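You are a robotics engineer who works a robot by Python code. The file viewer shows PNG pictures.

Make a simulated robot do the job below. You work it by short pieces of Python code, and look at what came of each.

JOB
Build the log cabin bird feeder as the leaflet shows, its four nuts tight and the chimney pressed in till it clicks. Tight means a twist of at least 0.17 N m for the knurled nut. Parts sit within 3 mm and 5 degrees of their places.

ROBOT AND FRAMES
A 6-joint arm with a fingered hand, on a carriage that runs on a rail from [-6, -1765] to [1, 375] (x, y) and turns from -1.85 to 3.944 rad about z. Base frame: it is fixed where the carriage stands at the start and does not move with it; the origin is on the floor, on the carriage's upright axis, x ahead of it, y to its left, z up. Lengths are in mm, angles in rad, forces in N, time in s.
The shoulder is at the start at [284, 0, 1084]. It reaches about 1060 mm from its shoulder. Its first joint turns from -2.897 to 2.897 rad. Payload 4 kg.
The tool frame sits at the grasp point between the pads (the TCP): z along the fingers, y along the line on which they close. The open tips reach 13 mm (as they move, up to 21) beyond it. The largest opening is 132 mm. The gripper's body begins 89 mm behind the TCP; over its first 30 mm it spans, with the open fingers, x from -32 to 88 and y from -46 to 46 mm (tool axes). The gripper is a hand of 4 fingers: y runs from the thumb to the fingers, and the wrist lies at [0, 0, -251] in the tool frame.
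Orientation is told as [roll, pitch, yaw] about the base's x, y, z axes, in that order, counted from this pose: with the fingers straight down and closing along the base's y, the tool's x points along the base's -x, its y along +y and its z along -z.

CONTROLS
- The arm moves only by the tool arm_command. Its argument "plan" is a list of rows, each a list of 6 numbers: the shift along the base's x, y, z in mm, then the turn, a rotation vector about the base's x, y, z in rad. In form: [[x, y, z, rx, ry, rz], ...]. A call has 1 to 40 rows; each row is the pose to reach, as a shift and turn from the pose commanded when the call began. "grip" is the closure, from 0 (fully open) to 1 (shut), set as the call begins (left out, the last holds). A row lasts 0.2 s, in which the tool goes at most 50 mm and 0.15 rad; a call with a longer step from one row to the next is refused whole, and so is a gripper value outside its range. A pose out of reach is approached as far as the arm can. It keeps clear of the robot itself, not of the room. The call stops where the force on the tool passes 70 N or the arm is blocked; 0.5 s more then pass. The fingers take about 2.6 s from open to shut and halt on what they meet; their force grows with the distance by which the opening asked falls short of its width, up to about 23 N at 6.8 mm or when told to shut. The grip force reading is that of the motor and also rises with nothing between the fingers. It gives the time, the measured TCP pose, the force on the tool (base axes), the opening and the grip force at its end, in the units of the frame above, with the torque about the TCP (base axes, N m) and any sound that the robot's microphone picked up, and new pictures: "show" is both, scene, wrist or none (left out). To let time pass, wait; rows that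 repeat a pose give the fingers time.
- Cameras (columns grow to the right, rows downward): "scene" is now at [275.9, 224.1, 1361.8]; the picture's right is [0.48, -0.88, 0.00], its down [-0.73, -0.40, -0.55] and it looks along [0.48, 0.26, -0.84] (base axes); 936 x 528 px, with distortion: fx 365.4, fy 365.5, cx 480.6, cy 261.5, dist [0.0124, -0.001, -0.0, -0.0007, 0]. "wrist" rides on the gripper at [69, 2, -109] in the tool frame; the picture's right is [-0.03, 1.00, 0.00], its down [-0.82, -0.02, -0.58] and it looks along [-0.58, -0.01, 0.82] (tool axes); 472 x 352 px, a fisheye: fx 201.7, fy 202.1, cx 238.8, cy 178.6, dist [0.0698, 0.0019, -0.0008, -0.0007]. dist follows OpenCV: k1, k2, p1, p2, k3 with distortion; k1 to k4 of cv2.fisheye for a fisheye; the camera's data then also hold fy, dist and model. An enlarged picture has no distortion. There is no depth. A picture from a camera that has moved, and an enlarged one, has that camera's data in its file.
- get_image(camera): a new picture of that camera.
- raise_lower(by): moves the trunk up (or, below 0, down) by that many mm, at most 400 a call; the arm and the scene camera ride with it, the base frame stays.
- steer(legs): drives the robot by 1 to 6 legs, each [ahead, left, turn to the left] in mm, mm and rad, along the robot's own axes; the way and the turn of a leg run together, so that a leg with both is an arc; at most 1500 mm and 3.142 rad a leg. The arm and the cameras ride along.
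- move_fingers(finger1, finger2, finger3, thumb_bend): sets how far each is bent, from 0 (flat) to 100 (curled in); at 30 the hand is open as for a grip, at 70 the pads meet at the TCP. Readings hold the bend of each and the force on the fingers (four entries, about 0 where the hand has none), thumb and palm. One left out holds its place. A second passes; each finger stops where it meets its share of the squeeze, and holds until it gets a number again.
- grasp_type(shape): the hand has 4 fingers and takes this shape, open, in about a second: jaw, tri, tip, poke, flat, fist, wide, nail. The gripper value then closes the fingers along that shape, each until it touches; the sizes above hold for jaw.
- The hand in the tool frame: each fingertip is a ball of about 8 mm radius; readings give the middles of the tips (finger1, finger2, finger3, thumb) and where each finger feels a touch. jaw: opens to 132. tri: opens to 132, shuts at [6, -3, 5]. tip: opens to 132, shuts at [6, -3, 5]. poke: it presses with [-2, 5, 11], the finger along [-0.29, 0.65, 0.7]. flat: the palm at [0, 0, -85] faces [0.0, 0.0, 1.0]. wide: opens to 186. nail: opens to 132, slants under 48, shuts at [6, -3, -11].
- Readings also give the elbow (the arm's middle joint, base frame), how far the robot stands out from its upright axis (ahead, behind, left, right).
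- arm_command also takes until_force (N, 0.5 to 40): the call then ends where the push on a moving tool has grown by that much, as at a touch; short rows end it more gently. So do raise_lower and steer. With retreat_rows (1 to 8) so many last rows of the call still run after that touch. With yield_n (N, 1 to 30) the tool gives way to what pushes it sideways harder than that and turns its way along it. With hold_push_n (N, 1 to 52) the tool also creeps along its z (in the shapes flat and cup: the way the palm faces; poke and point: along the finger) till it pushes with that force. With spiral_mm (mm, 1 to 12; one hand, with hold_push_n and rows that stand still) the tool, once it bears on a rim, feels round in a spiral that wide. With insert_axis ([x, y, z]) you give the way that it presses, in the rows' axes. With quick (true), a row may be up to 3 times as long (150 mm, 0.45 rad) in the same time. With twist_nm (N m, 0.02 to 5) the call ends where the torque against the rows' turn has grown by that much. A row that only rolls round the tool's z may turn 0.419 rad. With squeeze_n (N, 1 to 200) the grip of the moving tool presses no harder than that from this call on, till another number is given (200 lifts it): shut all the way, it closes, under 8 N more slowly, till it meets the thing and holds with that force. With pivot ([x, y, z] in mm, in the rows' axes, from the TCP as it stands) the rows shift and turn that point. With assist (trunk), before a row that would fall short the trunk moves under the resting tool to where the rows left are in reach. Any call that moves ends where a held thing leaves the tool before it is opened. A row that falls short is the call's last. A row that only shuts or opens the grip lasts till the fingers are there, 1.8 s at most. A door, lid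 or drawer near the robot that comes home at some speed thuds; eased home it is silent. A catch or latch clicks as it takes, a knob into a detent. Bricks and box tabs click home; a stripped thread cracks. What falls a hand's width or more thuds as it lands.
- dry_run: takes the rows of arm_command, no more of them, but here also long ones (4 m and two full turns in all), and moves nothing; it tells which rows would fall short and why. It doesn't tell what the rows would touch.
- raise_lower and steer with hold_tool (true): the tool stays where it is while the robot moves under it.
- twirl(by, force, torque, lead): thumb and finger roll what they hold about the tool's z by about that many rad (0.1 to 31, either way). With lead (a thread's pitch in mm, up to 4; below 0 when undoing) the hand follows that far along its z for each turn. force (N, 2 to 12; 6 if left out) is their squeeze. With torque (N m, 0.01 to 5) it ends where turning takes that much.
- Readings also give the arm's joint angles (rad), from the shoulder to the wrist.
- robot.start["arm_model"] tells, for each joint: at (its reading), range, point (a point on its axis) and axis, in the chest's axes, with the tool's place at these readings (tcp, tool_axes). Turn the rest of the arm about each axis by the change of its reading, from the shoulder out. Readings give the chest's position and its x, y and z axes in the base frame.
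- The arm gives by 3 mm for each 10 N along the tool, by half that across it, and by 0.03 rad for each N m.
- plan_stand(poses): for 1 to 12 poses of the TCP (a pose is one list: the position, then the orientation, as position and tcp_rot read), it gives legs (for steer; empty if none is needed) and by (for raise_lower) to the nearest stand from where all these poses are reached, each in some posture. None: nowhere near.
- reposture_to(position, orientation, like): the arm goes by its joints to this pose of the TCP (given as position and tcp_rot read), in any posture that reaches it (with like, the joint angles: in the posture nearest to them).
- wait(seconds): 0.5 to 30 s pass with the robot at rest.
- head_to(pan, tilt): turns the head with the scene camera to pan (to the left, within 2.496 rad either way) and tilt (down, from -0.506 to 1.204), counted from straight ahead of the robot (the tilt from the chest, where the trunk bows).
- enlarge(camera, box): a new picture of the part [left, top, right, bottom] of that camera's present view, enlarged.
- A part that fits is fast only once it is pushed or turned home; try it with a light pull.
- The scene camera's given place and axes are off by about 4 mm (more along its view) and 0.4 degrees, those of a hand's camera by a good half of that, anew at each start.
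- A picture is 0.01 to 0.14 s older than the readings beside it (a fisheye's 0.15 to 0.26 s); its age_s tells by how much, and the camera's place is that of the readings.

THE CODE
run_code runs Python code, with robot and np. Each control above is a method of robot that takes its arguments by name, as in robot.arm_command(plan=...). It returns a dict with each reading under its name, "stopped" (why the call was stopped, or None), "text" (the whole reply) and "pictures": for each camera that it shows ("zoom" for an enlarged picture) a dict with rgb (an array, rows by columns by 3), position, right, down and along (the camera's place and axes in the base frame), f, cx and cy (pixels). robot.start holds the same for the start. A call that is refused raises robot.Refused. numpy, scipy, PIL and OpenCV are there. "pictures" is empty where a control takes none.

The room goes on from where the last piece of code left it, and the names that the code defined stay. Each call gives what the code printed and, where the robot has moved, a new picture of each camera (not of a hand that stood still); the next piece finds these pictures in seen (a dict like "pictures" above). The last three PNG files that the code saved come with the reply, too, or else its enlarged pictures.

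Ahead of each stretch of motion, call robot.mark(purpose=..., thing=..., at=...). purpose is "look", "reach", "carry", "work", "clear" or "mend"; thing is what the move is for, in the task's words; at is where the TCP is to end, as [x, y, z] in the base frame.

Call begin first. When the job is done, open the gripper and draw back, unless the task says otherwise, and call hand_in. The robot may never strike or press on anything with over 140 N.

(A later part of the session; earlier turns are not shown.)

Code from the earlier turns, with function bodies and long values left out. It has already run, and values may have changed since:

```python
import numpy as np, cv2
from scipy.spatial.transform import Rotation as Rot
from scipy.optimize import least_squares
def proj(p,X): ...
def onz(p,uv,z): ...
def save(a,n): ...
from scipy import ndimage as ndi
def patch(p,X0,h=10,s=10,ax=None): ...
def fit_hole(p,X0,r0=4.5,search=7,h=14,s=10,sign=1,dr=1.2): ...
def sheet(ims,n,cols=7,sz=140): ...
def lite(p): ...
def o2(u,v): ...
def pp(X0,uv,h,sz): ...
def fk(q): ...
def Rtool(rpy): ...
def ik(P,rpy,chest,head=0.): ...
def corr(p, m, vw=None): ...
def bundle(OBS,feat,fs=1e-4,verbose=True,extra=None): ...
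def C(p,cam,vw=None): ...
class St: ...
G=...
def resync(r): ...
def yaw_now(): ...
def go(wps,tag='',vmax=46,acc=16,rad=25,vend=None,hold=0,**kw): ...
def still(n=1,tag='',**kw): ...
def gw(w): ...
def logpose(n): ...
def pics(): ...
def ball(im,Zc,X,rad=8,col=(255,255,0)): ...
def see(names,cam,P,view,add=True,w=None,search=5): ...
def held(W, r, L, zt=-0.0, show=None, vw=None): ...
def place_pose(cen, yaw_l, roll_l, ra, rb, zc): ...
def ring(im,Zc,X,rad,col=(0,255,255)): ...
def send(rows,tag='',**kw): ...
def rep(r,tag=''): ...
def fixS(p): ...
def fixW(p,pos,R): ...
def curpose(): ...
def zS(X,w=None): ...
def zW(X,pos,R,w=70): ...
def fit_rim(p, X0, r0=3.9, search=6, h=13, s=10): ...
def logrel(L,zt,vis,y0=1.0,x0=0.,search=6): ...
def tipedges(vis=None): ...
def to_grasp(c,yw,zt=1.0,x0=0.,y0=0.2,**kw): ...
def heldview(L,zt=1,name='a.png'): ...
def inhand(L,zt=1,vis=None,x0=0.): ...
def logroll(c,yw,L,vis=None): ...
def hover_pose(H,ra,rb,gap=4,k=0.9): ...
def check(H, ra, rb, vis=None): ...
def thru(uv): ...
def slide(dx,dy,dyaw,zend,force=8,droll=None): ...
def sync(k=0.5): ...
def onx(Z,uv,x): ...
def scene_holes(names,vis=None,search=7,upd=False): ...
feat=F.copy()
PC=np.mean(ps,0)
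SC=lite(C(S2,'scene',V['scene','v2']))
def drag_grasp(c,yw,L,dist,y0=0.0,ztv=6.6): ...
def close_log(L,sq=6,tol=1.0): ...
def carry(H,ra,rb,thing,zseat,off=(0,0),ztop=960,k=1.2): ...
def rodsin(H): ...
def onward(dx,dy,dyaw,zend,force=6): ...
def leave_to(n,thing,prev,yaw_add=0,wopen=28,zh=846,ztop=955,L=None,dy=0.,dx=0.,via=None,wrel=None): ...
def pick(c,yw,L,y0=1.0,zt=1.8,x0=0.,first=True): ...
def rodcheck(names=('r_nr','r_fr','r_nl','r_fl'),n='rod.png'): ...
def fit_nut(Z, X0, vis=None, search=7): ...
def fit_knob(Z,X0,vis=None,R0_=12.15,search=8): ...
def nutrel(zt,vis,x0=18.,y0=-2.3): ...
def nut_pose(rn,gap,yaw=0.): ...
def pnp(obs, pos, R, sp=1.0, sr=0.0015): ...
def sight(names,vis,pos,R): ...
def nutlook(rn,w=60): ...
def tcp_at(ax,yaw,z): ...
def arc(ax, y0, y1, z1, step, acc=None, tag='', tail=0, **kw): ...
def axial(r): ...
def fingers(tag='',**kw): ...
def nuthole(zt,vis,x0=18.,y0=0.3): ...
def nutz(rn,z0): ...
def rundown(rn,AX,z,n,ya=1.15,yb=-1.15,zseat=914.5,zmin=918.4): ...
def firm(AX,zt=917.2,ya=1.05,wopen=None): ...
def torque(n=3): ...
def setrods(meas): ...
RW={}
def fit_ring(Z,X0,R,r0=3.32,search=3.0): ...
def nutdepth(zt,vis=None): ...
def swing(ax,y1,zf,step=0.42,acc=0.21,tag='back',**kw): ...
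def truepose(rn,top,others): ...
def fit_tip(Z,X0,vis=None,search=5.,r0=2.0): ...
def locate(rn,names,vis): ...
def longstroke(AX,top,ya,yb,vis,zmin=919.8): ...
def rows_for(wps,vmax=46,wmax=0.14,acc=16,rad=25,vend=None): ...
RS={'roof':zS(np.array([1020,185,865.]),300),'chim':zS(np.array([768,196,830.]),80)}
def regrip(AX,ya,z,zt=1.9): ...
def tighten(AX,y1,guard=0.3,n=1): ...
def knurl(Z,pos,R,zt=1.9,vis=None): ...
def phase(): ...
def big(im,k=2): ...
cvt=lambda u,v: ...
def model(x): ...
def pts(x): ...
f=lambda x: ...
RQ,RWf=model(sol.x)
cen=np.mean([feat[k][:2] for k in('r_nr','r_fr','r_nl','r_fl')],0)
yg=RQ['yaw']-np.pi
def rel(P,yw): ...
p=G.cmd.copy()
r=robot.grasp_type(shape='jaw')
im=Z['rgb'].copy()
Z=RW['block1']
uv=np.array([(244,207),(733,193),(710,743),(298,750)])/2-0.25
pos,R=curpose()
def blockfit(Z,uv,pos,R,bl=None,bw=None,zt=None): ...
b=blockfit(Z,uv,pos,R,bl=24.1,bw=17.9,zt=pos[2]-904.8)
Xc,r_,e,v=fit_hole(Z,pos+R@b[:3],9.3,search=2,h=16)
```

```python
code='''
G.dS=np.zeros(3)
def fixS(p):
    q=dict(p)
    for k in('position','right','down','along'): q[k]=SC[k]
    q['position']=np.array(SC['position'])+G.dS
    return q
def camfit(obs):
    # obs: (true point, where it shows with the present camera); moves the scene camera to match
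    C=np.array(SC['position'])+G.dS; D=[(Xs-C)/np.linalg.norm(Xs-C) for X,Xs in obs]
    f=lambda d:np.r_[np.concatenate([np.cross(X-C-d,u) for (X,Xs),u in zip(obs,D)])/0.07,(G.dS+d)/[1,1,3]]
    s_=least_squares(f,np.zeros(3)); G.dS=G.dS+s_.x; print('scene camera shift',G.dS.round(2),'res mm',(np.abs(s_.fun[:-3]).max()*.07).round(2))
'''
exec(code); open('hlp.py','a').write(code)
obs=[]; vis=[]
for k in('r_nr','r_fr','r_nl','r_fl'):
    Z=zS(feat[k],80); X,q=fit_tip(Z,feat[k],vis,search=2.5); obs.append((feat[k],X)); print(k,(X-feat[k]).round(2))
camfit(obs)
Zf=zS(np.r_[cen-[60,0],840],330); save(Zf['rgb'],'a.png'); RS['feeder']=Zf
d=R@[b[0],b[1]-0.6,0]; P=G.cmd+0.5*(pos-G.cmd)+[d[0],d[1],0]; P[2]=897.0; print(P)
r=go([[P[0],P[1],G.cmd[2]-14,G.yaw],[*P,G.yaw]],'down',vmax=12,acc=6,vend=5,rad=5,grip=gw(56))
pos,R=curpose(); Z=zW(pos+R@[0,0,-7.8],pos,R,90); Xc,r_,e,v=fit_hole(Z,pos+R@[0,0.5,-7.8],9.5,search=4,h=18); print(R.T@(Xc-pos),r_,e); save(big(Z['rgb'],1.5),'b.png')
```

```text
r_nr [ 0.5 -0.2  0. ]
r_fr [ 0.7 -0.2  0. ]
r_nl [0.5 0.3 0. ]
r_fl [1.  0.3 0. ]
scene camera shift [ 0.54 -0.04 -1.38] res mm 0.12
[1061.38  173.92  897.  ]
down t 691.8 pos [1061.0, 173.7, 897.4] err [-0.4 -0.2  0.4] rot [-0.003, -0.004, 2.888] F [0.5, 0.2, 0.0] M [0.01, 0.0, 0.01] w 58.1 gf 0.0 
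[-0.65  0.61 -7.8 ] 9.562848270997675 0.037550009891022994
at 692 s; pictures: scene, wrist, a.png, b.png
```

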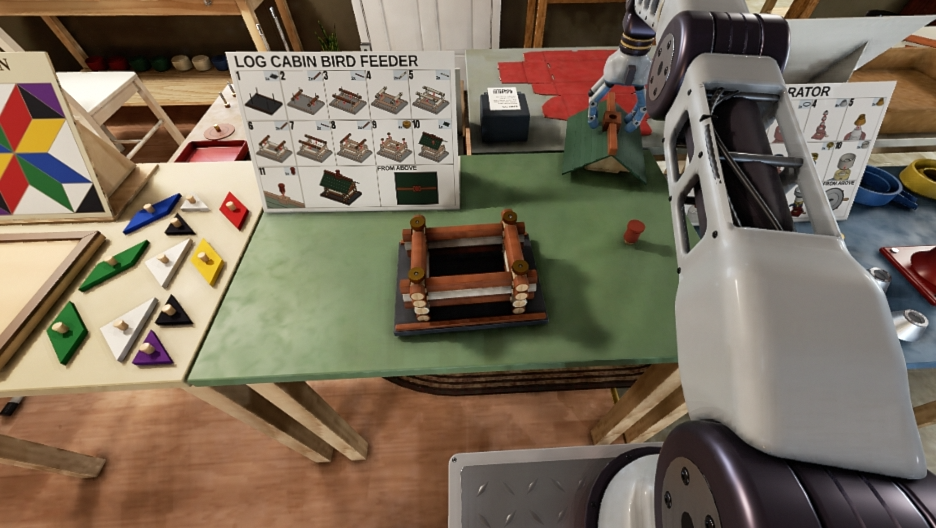

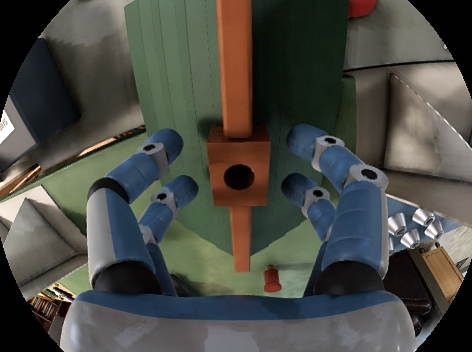

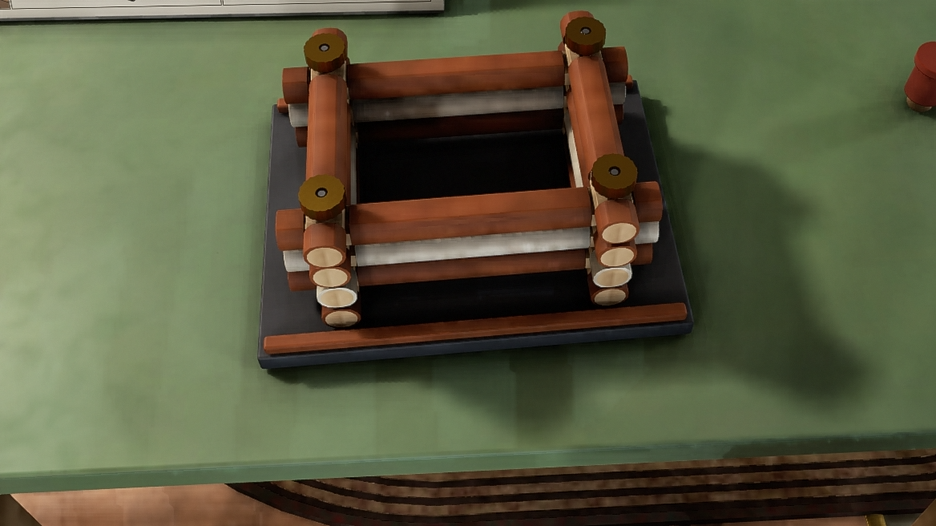

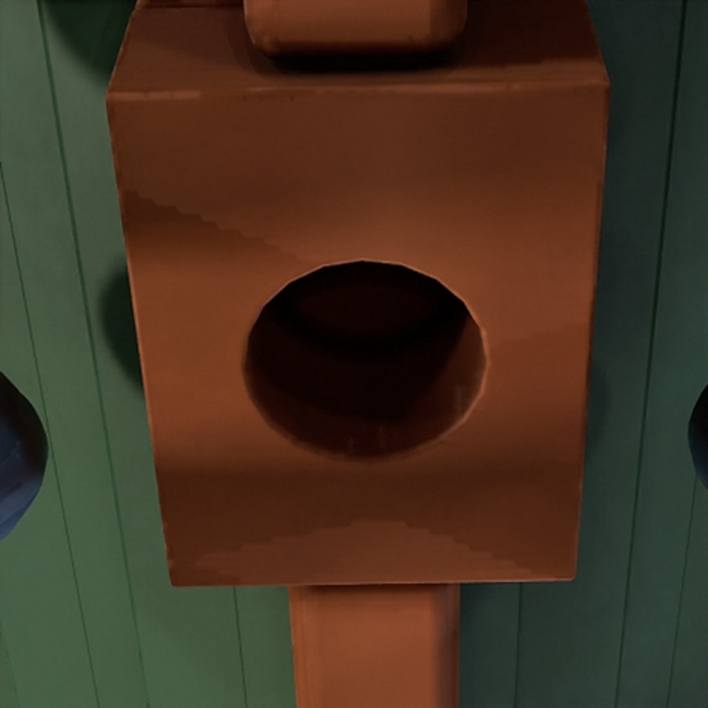

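```python
r=still(1,'grip',grip=1.0,squeeze_n=23)
if min(r['finger forces'][i] for i in (0,1,2,4))<6: r=still(2,'grip')
print(r['finger forces'],r.get('touch'),r['fingertips'])
pos,R=curpose(); Z=zW(pos+R@[0,0,-7.8],pos,R,100); RW['held0']=(Z,pos,R); Xc,r_,e,v=fit_hole(Z,pos+R@[0,0.5,-7.8],9.5,search=4,h=18); print(R.T@(Xc-pos),r_,e); save(big(Z['rgb'],1.5),'b.png')
```

```text
grip t 693.3 pos [1060.9, 173.6, 896.9] err [-0.5 -0.3 -0.1] rot [-0.003, -0.004, 2.886] F [0.27, 0.19, 0.06] M [-0.02, 0.06, -0.04] w 31.9 gf 22.8 
[17.6, 21.4, 20.8, 0.0, 18.3, 0.1] [[19.0, 20.3, 4.4], [-18.3, 19.2, 4.5], [-18.2, -17.3, 4.3], [18.4, -15.6, 3.7]] [[17.8, 24.5, 4.1], [-18.0, 24.0, 4.6], [-18.0, -21.4, 3.0], [17.5, -21.6, 3.9]]
[-0.83  1.78 -7.8 ] 9.59341273548512 0.050938634010119443
at 693 s; pictures: scene, wrist, b.png
```

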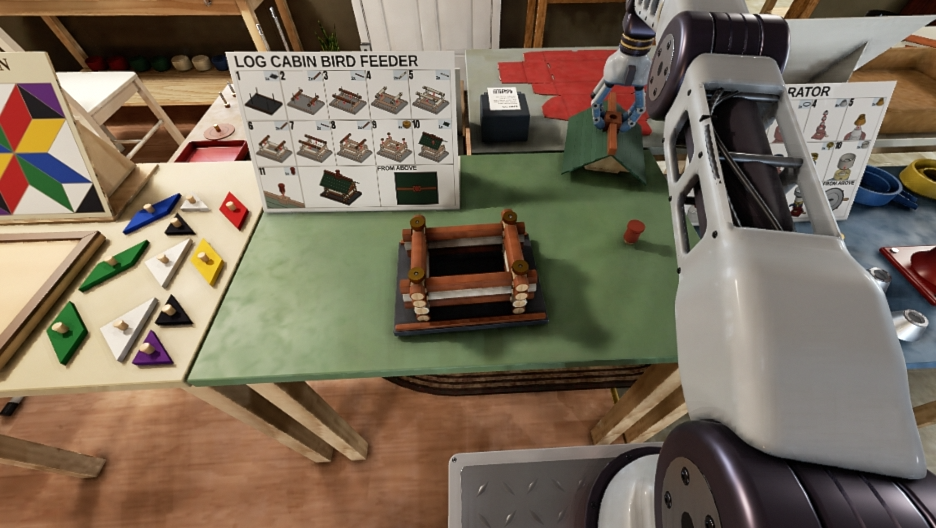

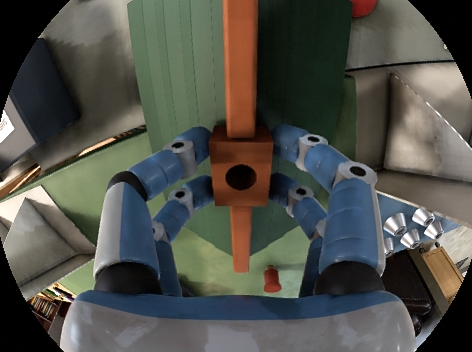

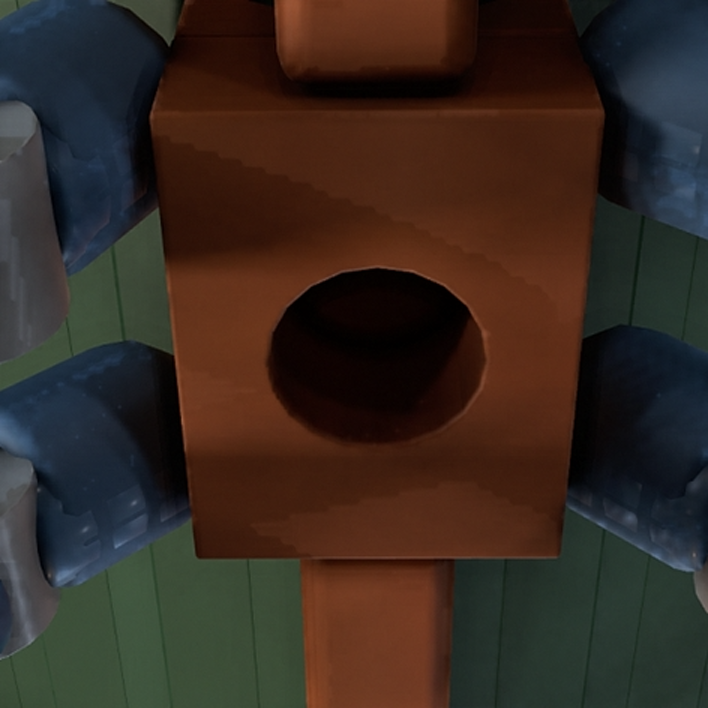

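```python
yf=0.042-np.pi/2; Rf=Rtool([0,0,yf]); H=np.array([-0.8,1.6,-7.8])
Pt=np.r_[cen-(Rf@H)[:2],982.6]; print(Pt)
robot.mark(purpose='carry',thing='roof',at=[float(v) for v in Pt])
p=G.cmd.copy()
r=go([[p[0],p[1],1036,G.yaw],[Pt[0],Pt[1],1036,yf],[Pt[0],Pt[1],1018,yf]],'carry',vmax=42,acc=9,rad=[(68,90),(60,9)],vend=7,hold=1); G.yaw=yf
print(r['finger forces'],r.get('touch'),r['chest position'])
pos,R=curpose(); Z=zW(pos+R@[0,0,-7.8],pos,R,100); RW['held1']=(Z,pos,R); Xc,r_,e,v=fit_hole(Z,pos+R@[0,1.5,-7.8],9.5,search=4,h=18); print(R.T@(Xc-pos),r_,e); save(big(Z['rgb'],1.5),'b.png')
Zf=zS(np.r_[cen-[30,0],910],360); save(Zf['rgb'],'a.png')
```

```text
[683.62 524.66 982.6 ]
carry t 698.4 pos [684.6, 523.4, 1016.3] err [ 1.  -1.3 -1.7] rot [-0.002, -0.003, -1.533] F [-0.3, 0.3, -1.5] M [-0.02, 0.0, 0.01] w 31.9 gf 22.8 
[17.7, 21.7, 20.8, 0.0, 18.7, 0.0] [[19.7, 20.0, 4.6], [-17.8, 18.9, 5.2], [-19.0, -17.1, 4.7], [17.4, -16.3, 3.8]] [285.6, 335.6, 1082.0]
[-0.53  1.75 -7.8 ] 9.566039394951744 0.02681065834428793
at 698 s; pictures: scene, wrist, b.png, a.png
```

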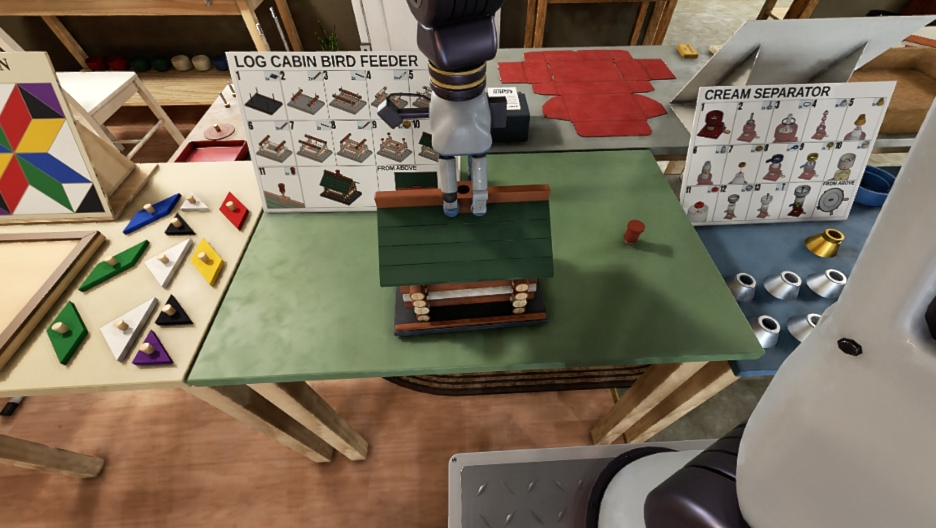

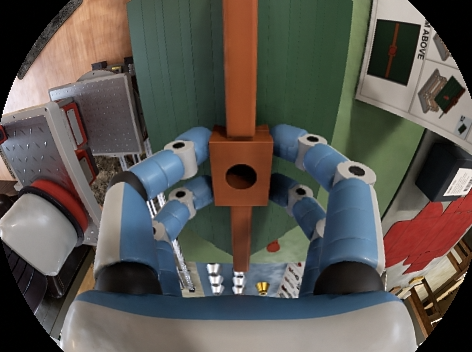

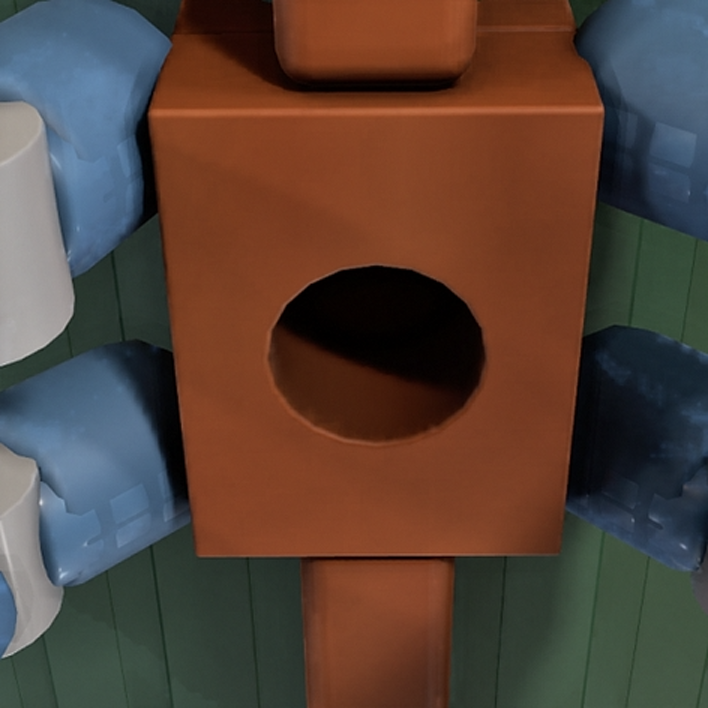

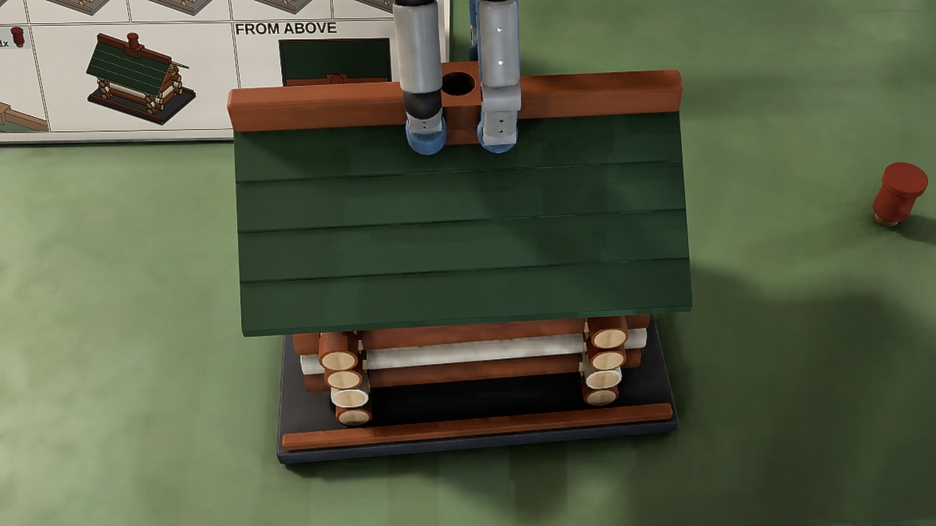

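```python
def shiftS(Z0,X,h=14):
    Z1=zS(X,120); a=patch(Z0,X,h,5).astype(np.float32).mean(2); b=patch(Z1,X,h+4,5).astype(np.float32).mean(2)
    a=ndi.gaussian_filter(a,2.0); b=ndi.gaussian_filter(b,2.8); ga=np.hypot(*np.gradient(np.log(a+10))).astype(np.float32); gb=np.hypot(*np.gradient(np.log(b+10))).astype(np.float32)
    m=cv2.matchTemplate(gb,ga,cv2.TM_CCOEFF_NORMED); i,j=np.unravel_index(m.argmax(),m.shape)
    sub=lambda a,b,c:0.5*(a-c)/(a-2*b+c)
    di=i+sub(m[i-1,j],m[i,j],m[i+1,j])-20; dj=j+sub(m[i,j-1],m[i,j],m[i,j+1])-20
    return np.array([-di/5,-dj/5,0]),m.max()
LM=[onz(RS['feeder'],uv,z) for uv,z in(((266,352),815),((686,318),815),((338,297),848),((612,275),848))]
for X in LM: print(np.round(X,1),shiftS(RS['feeder'],X))
pos,R=curpose(); Hc=np.array([-0.55,1.75,-7.7]); X=pos+R@Hc; Zh=zS(X,80); Xc,r_,e,v=fit_hole(Zh,X,9.5,search=4,h=18); print('hole',Xc,r_,e,'off',Xc[:2]-cen)
Rz=Rot.from_euler('z',yf).as_matrix(); vis=[v]
for a in(-1,1):
    E=Xc+Rz@[a*RQ['el'],-RQ['ew'],RQ['ez']-RQ['bz']]; Z=zS(E,60); im=patch(Z,E,10,16); cv2.circle(im,(160,160),3,(0,255,255),1); vis.append(np.clip(im*1.6,0,255).astype(np.uint8)); print(E)
for a in(-1,1):
    E=Xc+Rz@[a*RQ['rl'],0,RQ['rz']-RQ['bz']]; Z=zS(E,60); im=patch(Z,E,16,10); cv2.circle(im,(160,160),3,(0,255,255),1); cv2.line(im,(160,80),(160,240),(0,255,255),1); vis.append(im)
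sheet(vis,'sh.png',3,320)
```

```text
[585.4 644.9 815. ] (array([-0.15, -0.15,  0.  ]), np.float32(0.91154927))
[595.5 394.2 815. ] (array([-0.09, -0.2 ,  0.  ]), np.float32(0.9010613))
[600.8 599.4 848. ] (array([-0.07, -0.2 ,  0.  ]), np.float32(0.95524246))
[607.6 440.5 848. ] (array([-0.19, -0.2 ,  0.  ]), np.float32(0.9575789))
hole [ 686.59  524.91 1024.  ] 9.52152980525572 0.07024745397714796 off [1.34 0.98]
[586.7  643.56 940.31]
[597.   398.31 940.31]
at 698 s; pictures: sh.png
```

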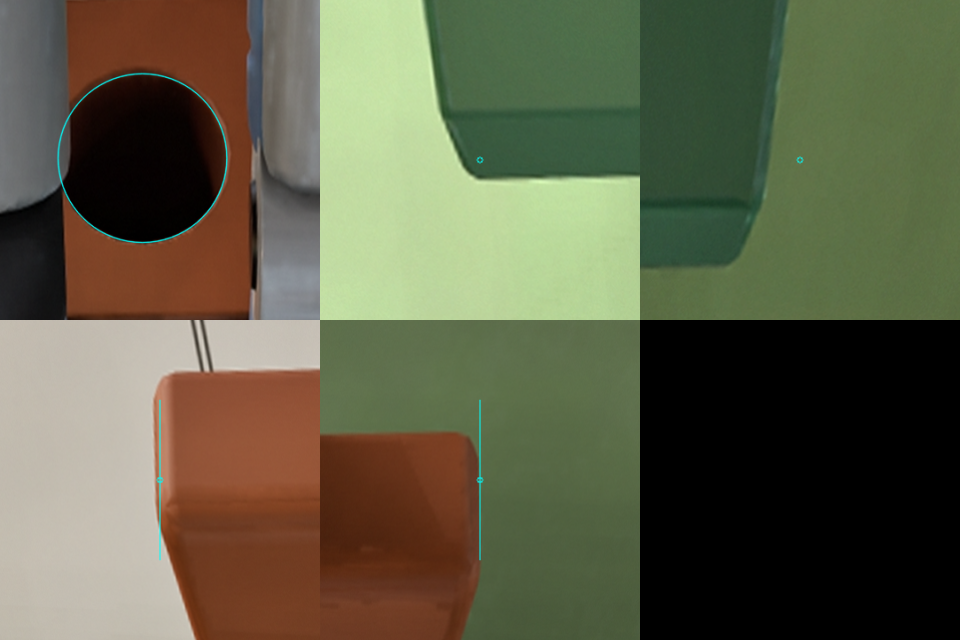

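```python
def roofview(Hc=np.array([-0.55,1.75,-7.7]),X=None):
    pos,R=curpose(); X=pos+R@Hc if X is None else X; Zh=zS(X,80); Xc,r_,e,v=fit_hole(Zh,X,9.5,search=4,h=18); print('hole',Xc,round(r_,2),round(e,3),'off',Xc[:2]-cen)
    Rz=Rot.from_euler('z',yf).as_matrix(); vis=[v]; X0=np.r_[cen,Xc[2]]
    for a in(-1,1):
        E=X0+Rz@[a*RQ['el'],-RQ['ew'],RQ['ez']-RQ['bz']]; Z=zS(E,60); im=patch(Z,E,10,16); cv2.circle(im,(160,160),3,(0,255,255),1); vis.append(np.clip(im*1.6,0,255).astype(np.uint8))
    for a in(-1,1):
        E=X0+Rz@[a*RQ['rl'],0,RQ['rz']-RQ['bz']]; Z=zS(E,60); im=patch(Z,E,16,10); cv2.circle(im,(160,160),3,(0,255,255),1); cv2.line(im,(160,80),(160,240),(0,255,255),1); vis.append(im)
    sheet(vis,'sh.png',3,320); return Xc
r=send([[-0.3,-0.5,-2,0,0,0.011],[-0.7,-1.1,-6,0,0,0.023],[-0.7,-1.1,-9,0,0,0.023],[-0.7,-1.1,-10.5,0,0,0.023]],'lower',until_force=3); G.yaw=yaw_now()
Xc=roofview()
```

```text
lower t 699.5 pos [682.4, 522.8, 1007.4] err [-0.5 -0.8 -0.1] rot [0.0, -0.002, -1.515] F [-0.1, -0.5, -2.5] M [0.0, 0.0, 0.02] w 31.9 gf 23.3 
hole [ 684.01  523.78 1015.1 ] 9.53 0.047 off [-1.24 -0.15]
at 700 s; pictures: scene, wrist, sh.png
```

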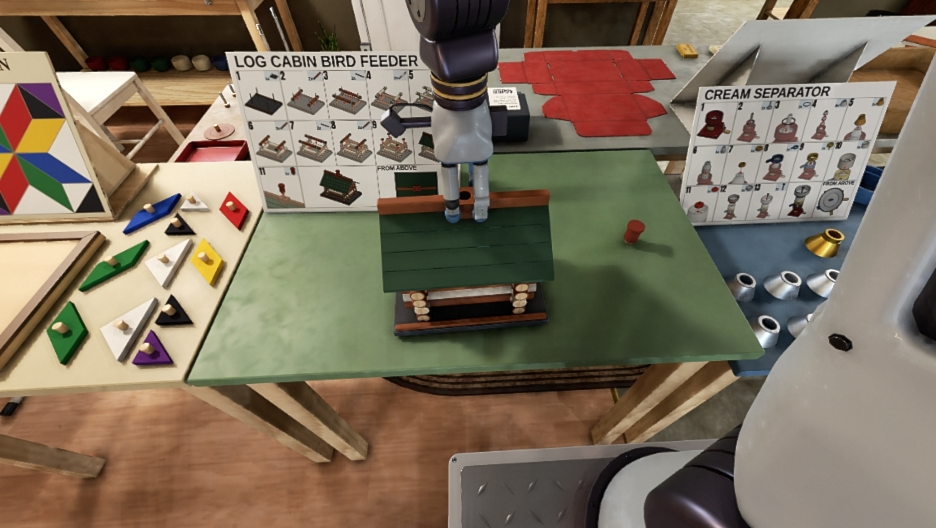

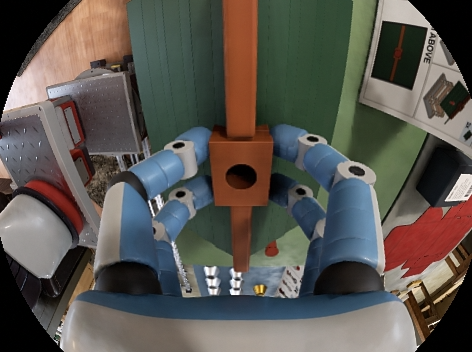

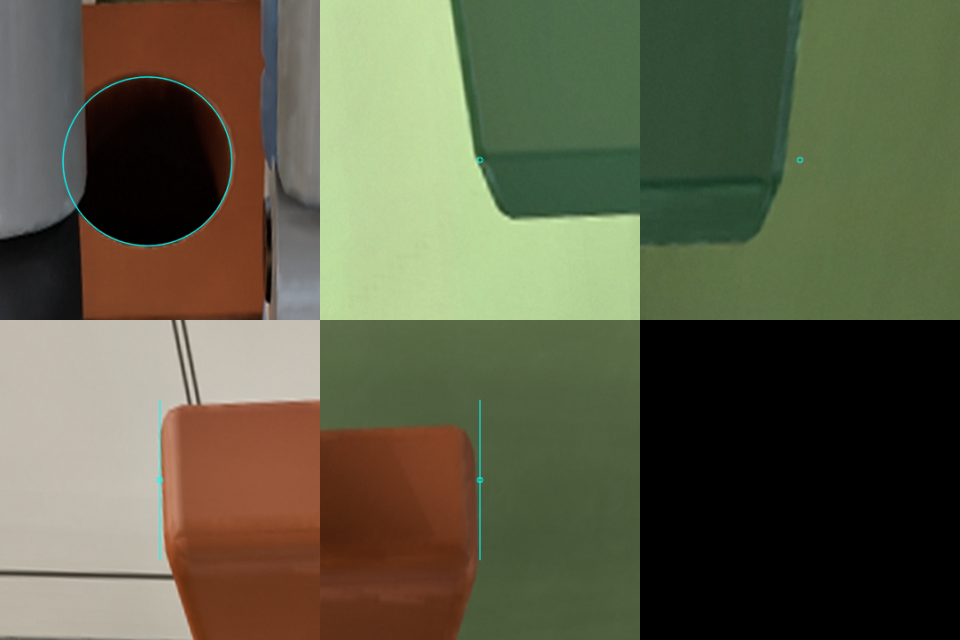

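```python
zs=[-1.5,-3.5,-6,-9.5,-13.5,-17,-20,-22,-23.5,-25,-26.5,-28]
r=send([[0.5,-0.1,z,0,0,0.006] for z in zs],'set',until_force=4); G.yaw=yaw_now()
print(G.cmd,r['finger forces'])
Xc=roofview()
```

```text
set t 702.9 pos [684.0, 522.1, 980.1] err [ 0.6 -1.4  0. ] rot [-0.001, -0.003, -1.507] F [0.0, -0.3, -2.3] M [0.01, 0.0, -0.01] w 30.6 gf 23.2 STOP: stopped in row 12: the force on the tool changed by as much as was asked; the commanded pose now lies on the r
[683.42 523.46 980.1 ] [18.7, 21.1, 20.5, 0.1, 19.4, 0.1]
hole [686.36 523.21 987.8 ] 9.54 0.05 off [ 1.11 -0.73]
at 703 s; pictures: scene, wrist, sh.png
```

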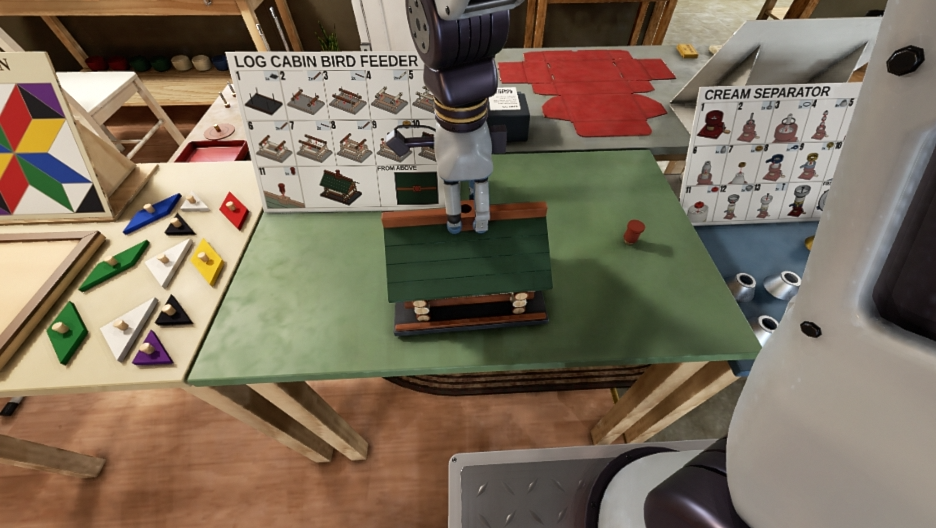

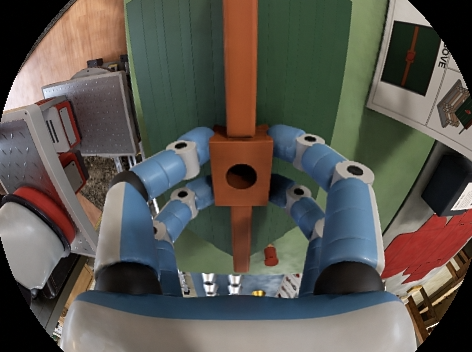

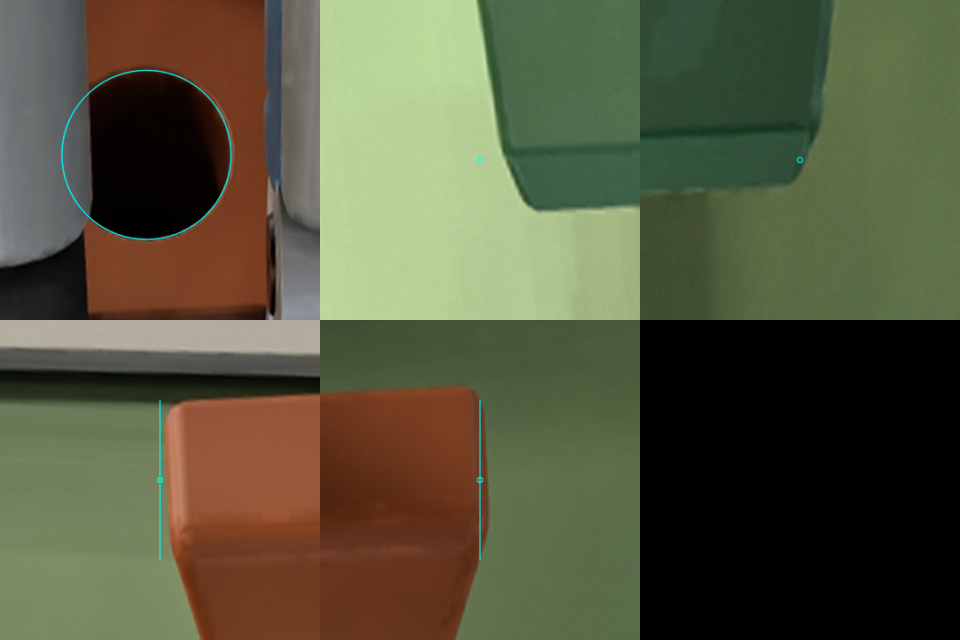

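```python
r=send([[-0.3,0.8,-0.3,0,0,-0.003],[-0.3,0.8,-1.2,0,0,-0.003],[-0.3,0.8,-1.8,0,0,-0.003],[-0.3,0.8,-1.8,0,0,-0.003],[-0.3,0.8,-1.8,0,0,-0.003]],'seat'); G.yaw=yaw_now()
Xc=roofview()
```

```text
seat t 703.9 pos [683.4, 522.9, 980.5] err [ 0.3 -1.4  2.2] rot [0.0, -0.002, -1.507] F [1.44, -0.48, 2.59] M [-0.02, -0.02, 0.0] w 30.6 gf 23.6 
hole [685.1  524.38 988.2 ] 9.59 0.047 off [-0.15  0.44]
at 704 s; pictures: scene, wrist, sh.png
```

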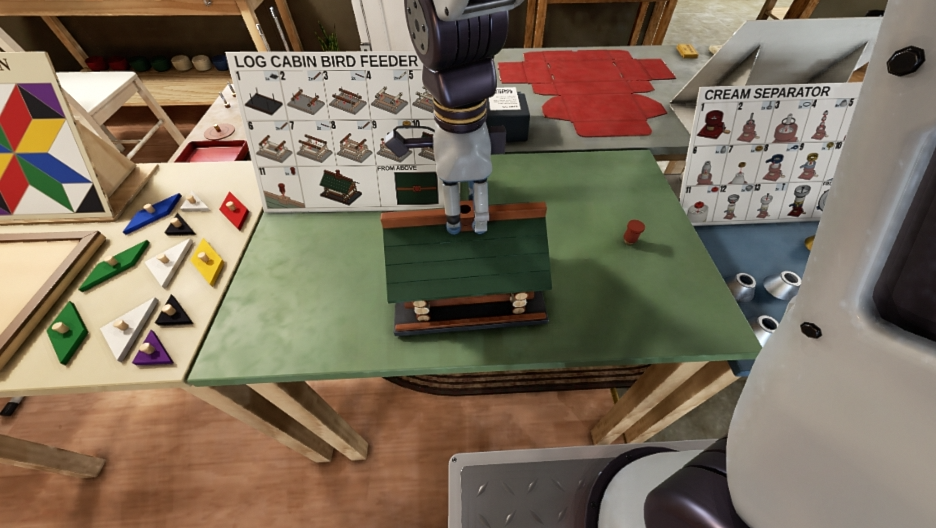

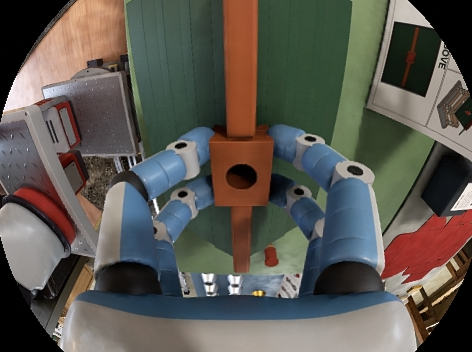

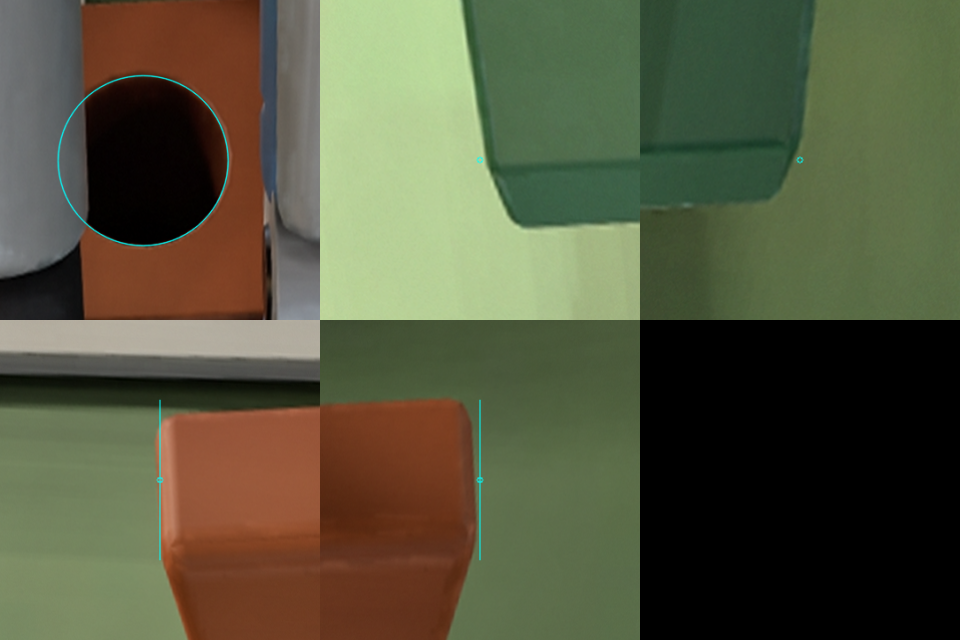

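```python
Zc=zS(np.array([768,196,826.]),70); RS['chim2']=Zc; save(Zc['rgb'],'a.png')
sheet([RW['ch1']['rgb'],RW['ch2']['rgb']],'b.png',2,472)
z=robot.enlarge(camera='scene',box=[262,165,312,210])['pictures']['zoom']; save(z['rgb'],'c.png')
```

```text
at 704 s; pictures: a.png, b.png, c.png
```

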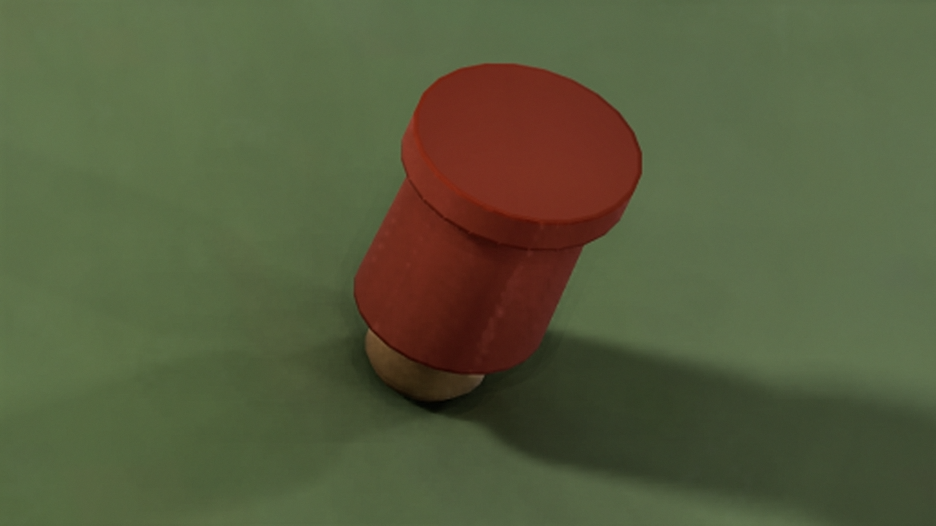

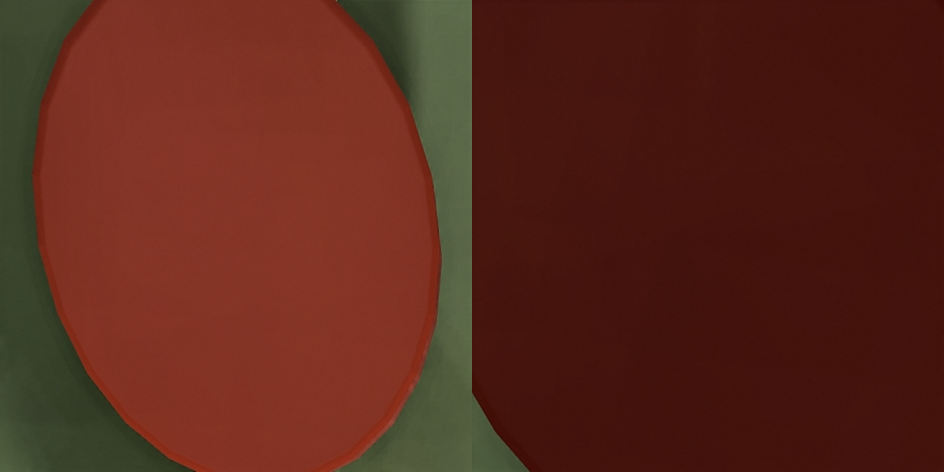

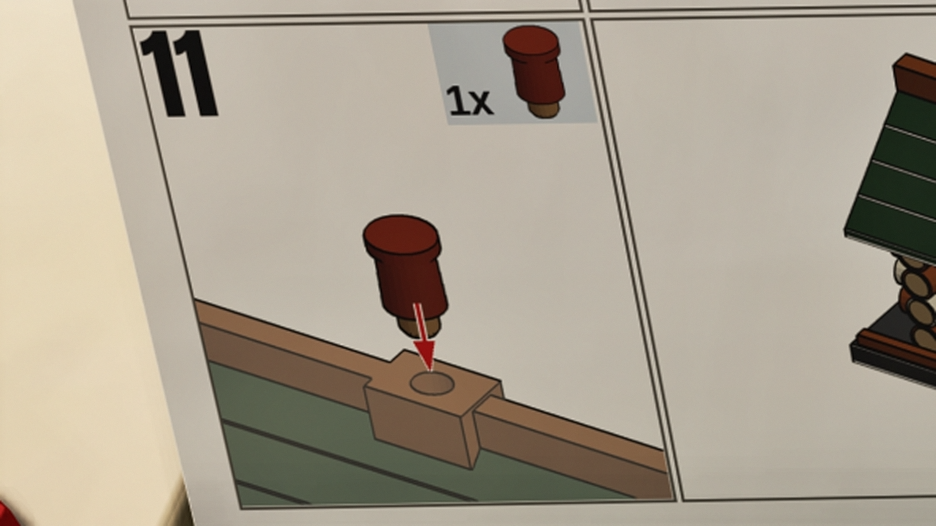

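```python
top=[(500,64),(597,95),(641,160),(630,190),(587,217),(541,222),(494,214),(451,191),(424,160),(413,126),(424,94),(455,71)]
capb=[(402,150),(410,182),(440,215),(497,243),(540,249),(585,243),(620,218)]
bod=[(354,290),(362,320),(395,350),(440,369),(480,374),(515,367),(540,345)]
peg=[(365,345),(375,372),(405,395),(437,401),(465,394),(484,378)]
wr=[(33,178),(40,100),(66,40),(57,312),(88,372),(125,420),(167,457),(375,42),(409,103),(434,180),(442,260),(437,322),(417,385),(388,430),(352,460)]
wrB=[(887-708,57),(803-708,195),(949-708,150),(917-708,75),(860-708,70),(935-708,230),(822-708,122)]
def f(x):
    cx,cy,zt,rt,zc,zb,rb,rp=x; o=[]
    for P,Z,z,r_,w in((top,Zc,zt,rt,1),(capb,Zc,zc,rt,1),(bod,Zc,zb,rb,1),(peg,Zc,802.0,rp,.5),(wr,RW['ch1'],zt,rt,.15),([(u/1.5,v/1.5) for u,v in wrB],RW['roofB'],zt,rt,.1)):
        o+=[w*(np.linalg.norm(onz(Z,uv,z)[:2]-[cx,cy])-r_) for uv in P]
    return o
s_=least_squares(f,[768,196,851,16,846,818,14,9]); print(s_.x.round(2),np.abs(s_.fun).max()); CH=s_.x
```

```text
[769.7  194.08 849.23  15.92 843.85 814.88  14.14   8.44] 0.5508829367920871
at 704 s; pictures: none, as the robot has not moved
```

```python
robot.mark(purpose='clear',thing='roof',at=[float(G.cmd[0]),float(G.cmd[1]),1020])
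still(1,'open',grip=gw(52))
robot.mark(purpose='reach',thing='chimney',at=[float(CH[0]),float(CH[1]),832.5])
p=G.cmd.copy(); yw=G.yaw
r=go([[p[0],p[1],1028,yw],[CH[0],CH[1],1020,yw],[CH[0],CH[1],868,yw]],'hover',rad=[(22,60),(110,75)],vend=9)
sync(0.5)
code='''
def capfit(zt,vis,x0=0.,y0=1.):
    pos,R=curpose(); X=pos+R@[x0,y0,zt]; Z=zW(X,pos,R,100); Xc,q=fit_knob(Z,X,None,R0_=15.92,search=6); c=R.T@(Xc-pos)
    v=patch(Z,Xc,22,8); cv2.circle(v,(176,176),int(15.92*8),(0,255,255),1,cv2.LINE_AA); vis.append(v); print('cap in tool',c.round(2),'q',round(q,1)); return c
'''
exec(code); open('hlp.py','a').write(code)
vis=[]; c=capfit(G.last['position'][2]-CH[2],vis)
Xr=roofview(X=np.r_[cen,988.0]); save(vis[0],'b.png'); print(G.last['chest position'])
```

```text
open t 705.7 pos [683.1, 522.8, 980.7] err [-0.  -1.5  2.4] rot [-0.001, -0.002, -1.507] F [-0.24, -0.06, 0.05] M [-0.01, -0.03, -0.01] w 52.1 gf 0.0 
hover t 709.2 pos [771.3, 192.2, 868.7] err [ 1.6 -1.9  0.7] rot [-0.001, -0.002, -1.507] F [0.5, -0.3, 0.3] M [-0.01, 0.03, 0.02] w 51.4 gf 0.0 
cap in tool [ 1.33 -1.02 19.47] q 27.6
hole [685.07 524.34 988.  ] 9.54 0.052 off [-0.18  0.41]
[285.5, 335.5, 1082.0]
at 709 s; pictures: scene, wrist, sh.png, b.png
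```

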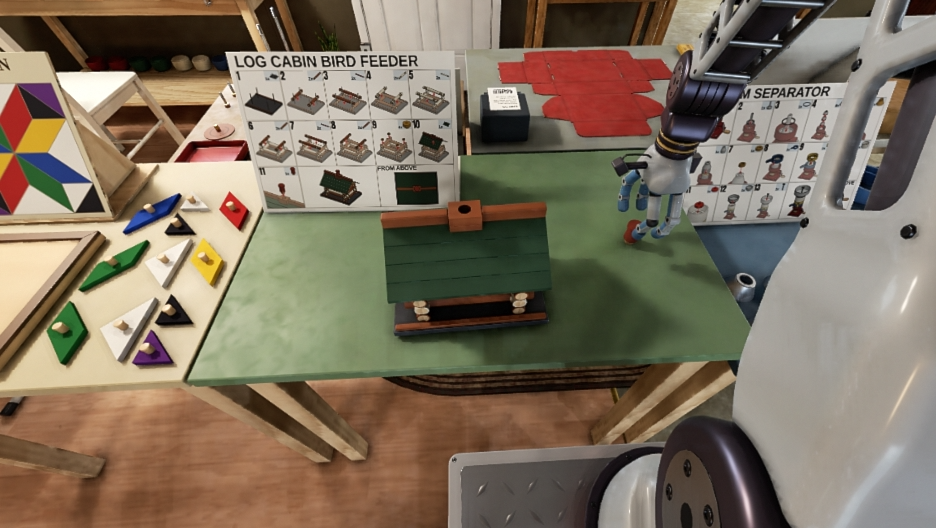

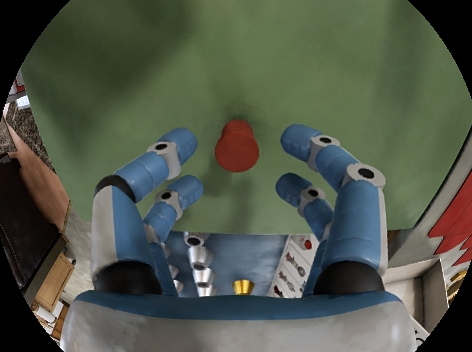

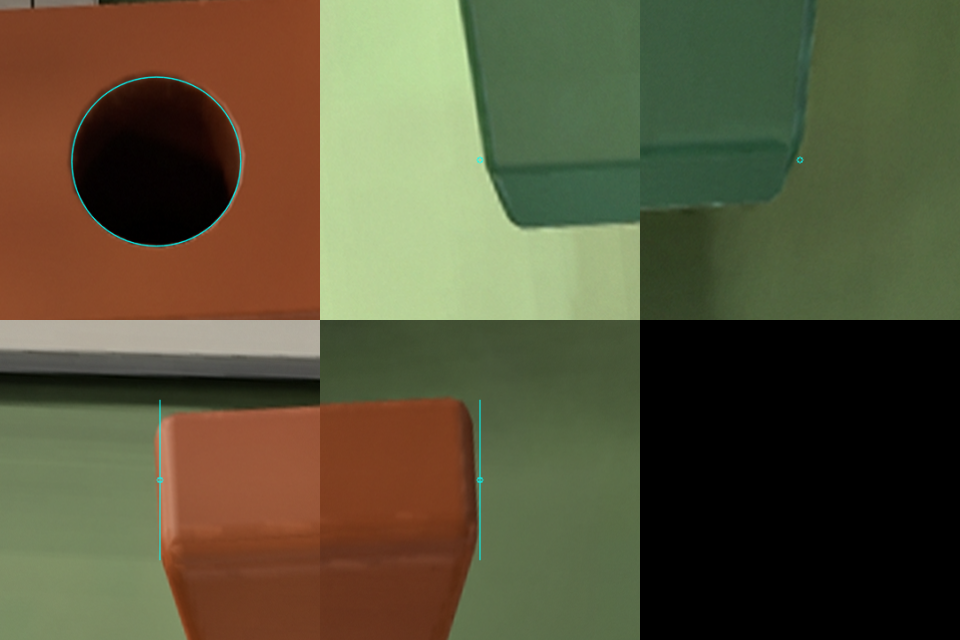

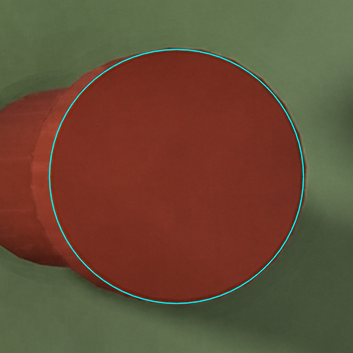

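```python
code='''
def capfit(zt,vis,x0=0.,y0=1.):
    # the cap's outline on the side away from the wrist camera; its size gives the height
    pos,R=curpose(); X=pos+R@[x0,y0,zt]; Z=zW(X,pos,R,100); c=np.array([x0,y0,zt],float)
    for it in range(3):
        im=patch(Z,pos+R@c,24,12,ax=(R@[1,0,0.],R@[0,1.,0])); f=np.log(ndi.gaussian_filter(im.astype(float),(1.2,1.2,0))+6); g=f[...,0]-f[...,1]
        an=np.linspace(np.pi-1.45,np.pi+1.45,60); rs=np.arange(11,21,.04); v=ndi.map_coordinates(g,[288+12*np.outer(np.cos(an),rs),288+12*np.outer(np.sin(an),rs)],order=1)
        d=-np.gradient(v,axis=1); rr=rs[d.argmax(1)]; P=np.c_[rr*np.cos(an),rr*np.sin(an)]
        s_=least_squares(lambda q:np.linalg.norm(P-q[:2],axis=1)-q[2],[0,0,16],loss='cauchy',f_scale=.12); c[:2]+=s_.x[:2]
    k=15.95/s_.x[2]; c2=PC+(c-PC)*k
    v=im.copy(); cv2.circle(v,(int(288+12*s_.x[1]),int(288+12*s_.x[0])),int(s_.x[2]*12),(0,255,255),1,cv2.LINE_AA); vis.append(v)
    print('cap in tool',c.round(2),'r',round(s_.x[2],2),'by size',c2.round(2),'res',np.median(np.abs(s_.fun)).round(3)); return c
'''
exec(code); open('hlp.py','a').write(code)
vis=[]; c=capfit(G.last['position'][2]-CH[2],vis,c[0],c[1]); pos,R=curpose()
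d=R@[c[0],c[1]-0.8,0]; P=G.cmd+[d[0],d[1],0]; P[2]=832.8
r=go([[P[0],P[1],G.cmd[2]-10,G.yaw],[*P,G.yaw]],'down',vmax=13,acc=7,vend=5,rad=4,grip=gw(40))
c=capfit(G.last['position'][2]-CH[2],vis,0,0.8); sheet(vis,'sh.png',2,400)
```

```text
cap in tool [ 1.35 -1.05 19.47] r 15.96 by size [ 1.38 -1.04 19.41] res 0.033
down t 710.5 pos [768.3, 194.1, 832.6] err [-0.3 -0.3 -0.2] rot [-0.001, -0.002, -1.507] F [0.0, 0.4, -0.3] M [0.0, -0.03, 0.02] w 39.0 gf 0.0 
cap in tool [  0.9    1.26 -16.63] r 15.84 by size [  0.43   1.26 -15.99] res 0.04
at 710 s; pictures: scene, wrist, sh.png
```

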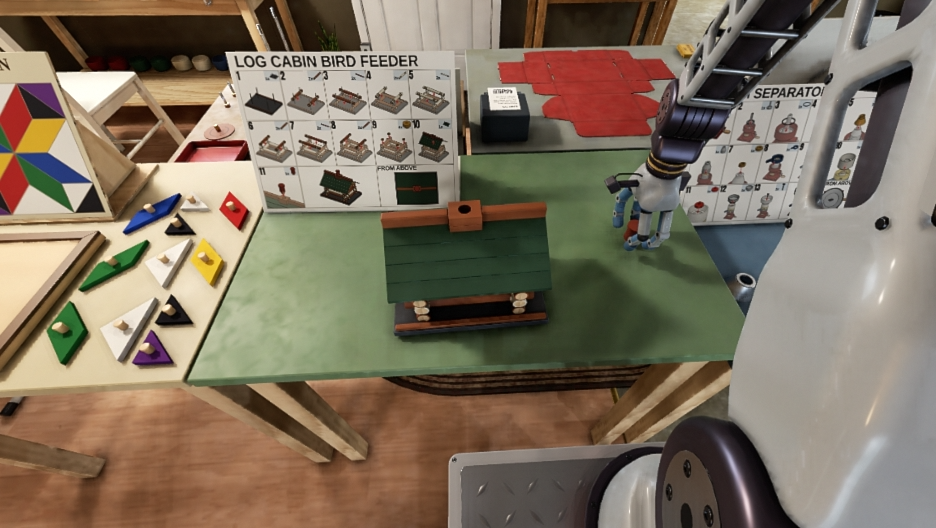

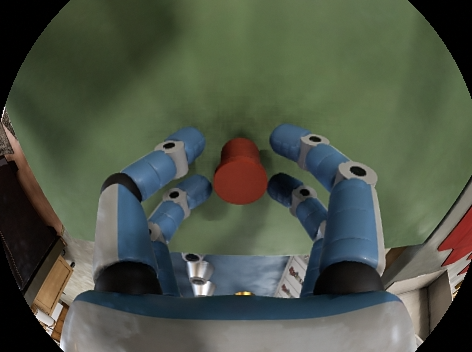

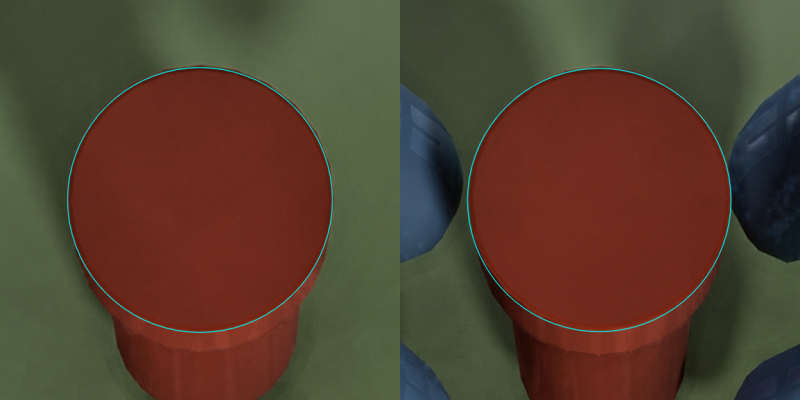

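```python
r=still(1,'grip',grip=1.0,squeeze_n=14)
if min(r['finger forces'][i] for i in (0,1,2,4))<5: r=still(2,'grip')
print(r['finger forces'],r.get('touch'),r['fingertips'])
vis=[]; c=capfit(-16.2,vis,0.3,1.0); sheet(vis,'sh.png',1,400)
Zc=zS(np.array([CH[0],CH[1],826.]),90); save(Zc['rgb'],'a.png')
```

```text
grip t 712.4 pos [768.2, 194.0, 832.8] err [-0.4 -0.4 -0. ] rot [-0.001, -0.002, -1.507] F [-0.04, 0.06, 0.19] M [0.01, 0.0, 0.0] w 0.0 gf 14.0 
grip t 713.1 pos [768.3, 194.0, 832.7] err [-0.3 -0.4 -0.1] rot [-0.001, -0.002, -1.507] F [-0.07, 0.1, -0.1] M [0.0, 0.01, 0.01] w 0.0 gf 13.9 
[0.0, 0.1, 0.1, 0.0, 0.1, 0.0] None [[18.4, 6.9, 4.7], [-17.6, 6.7, 3.8], [-18.5, -5.0, 4.1], [19.0, -3.2, 4.9]]
cap in tool [ -0.73   1.36 -16.2 ] r 16.39 by size [  1.18   1.38 -18.7 ] res 0.064
at 713 s; pictures: scene, wrist, sh.png, a.png
```

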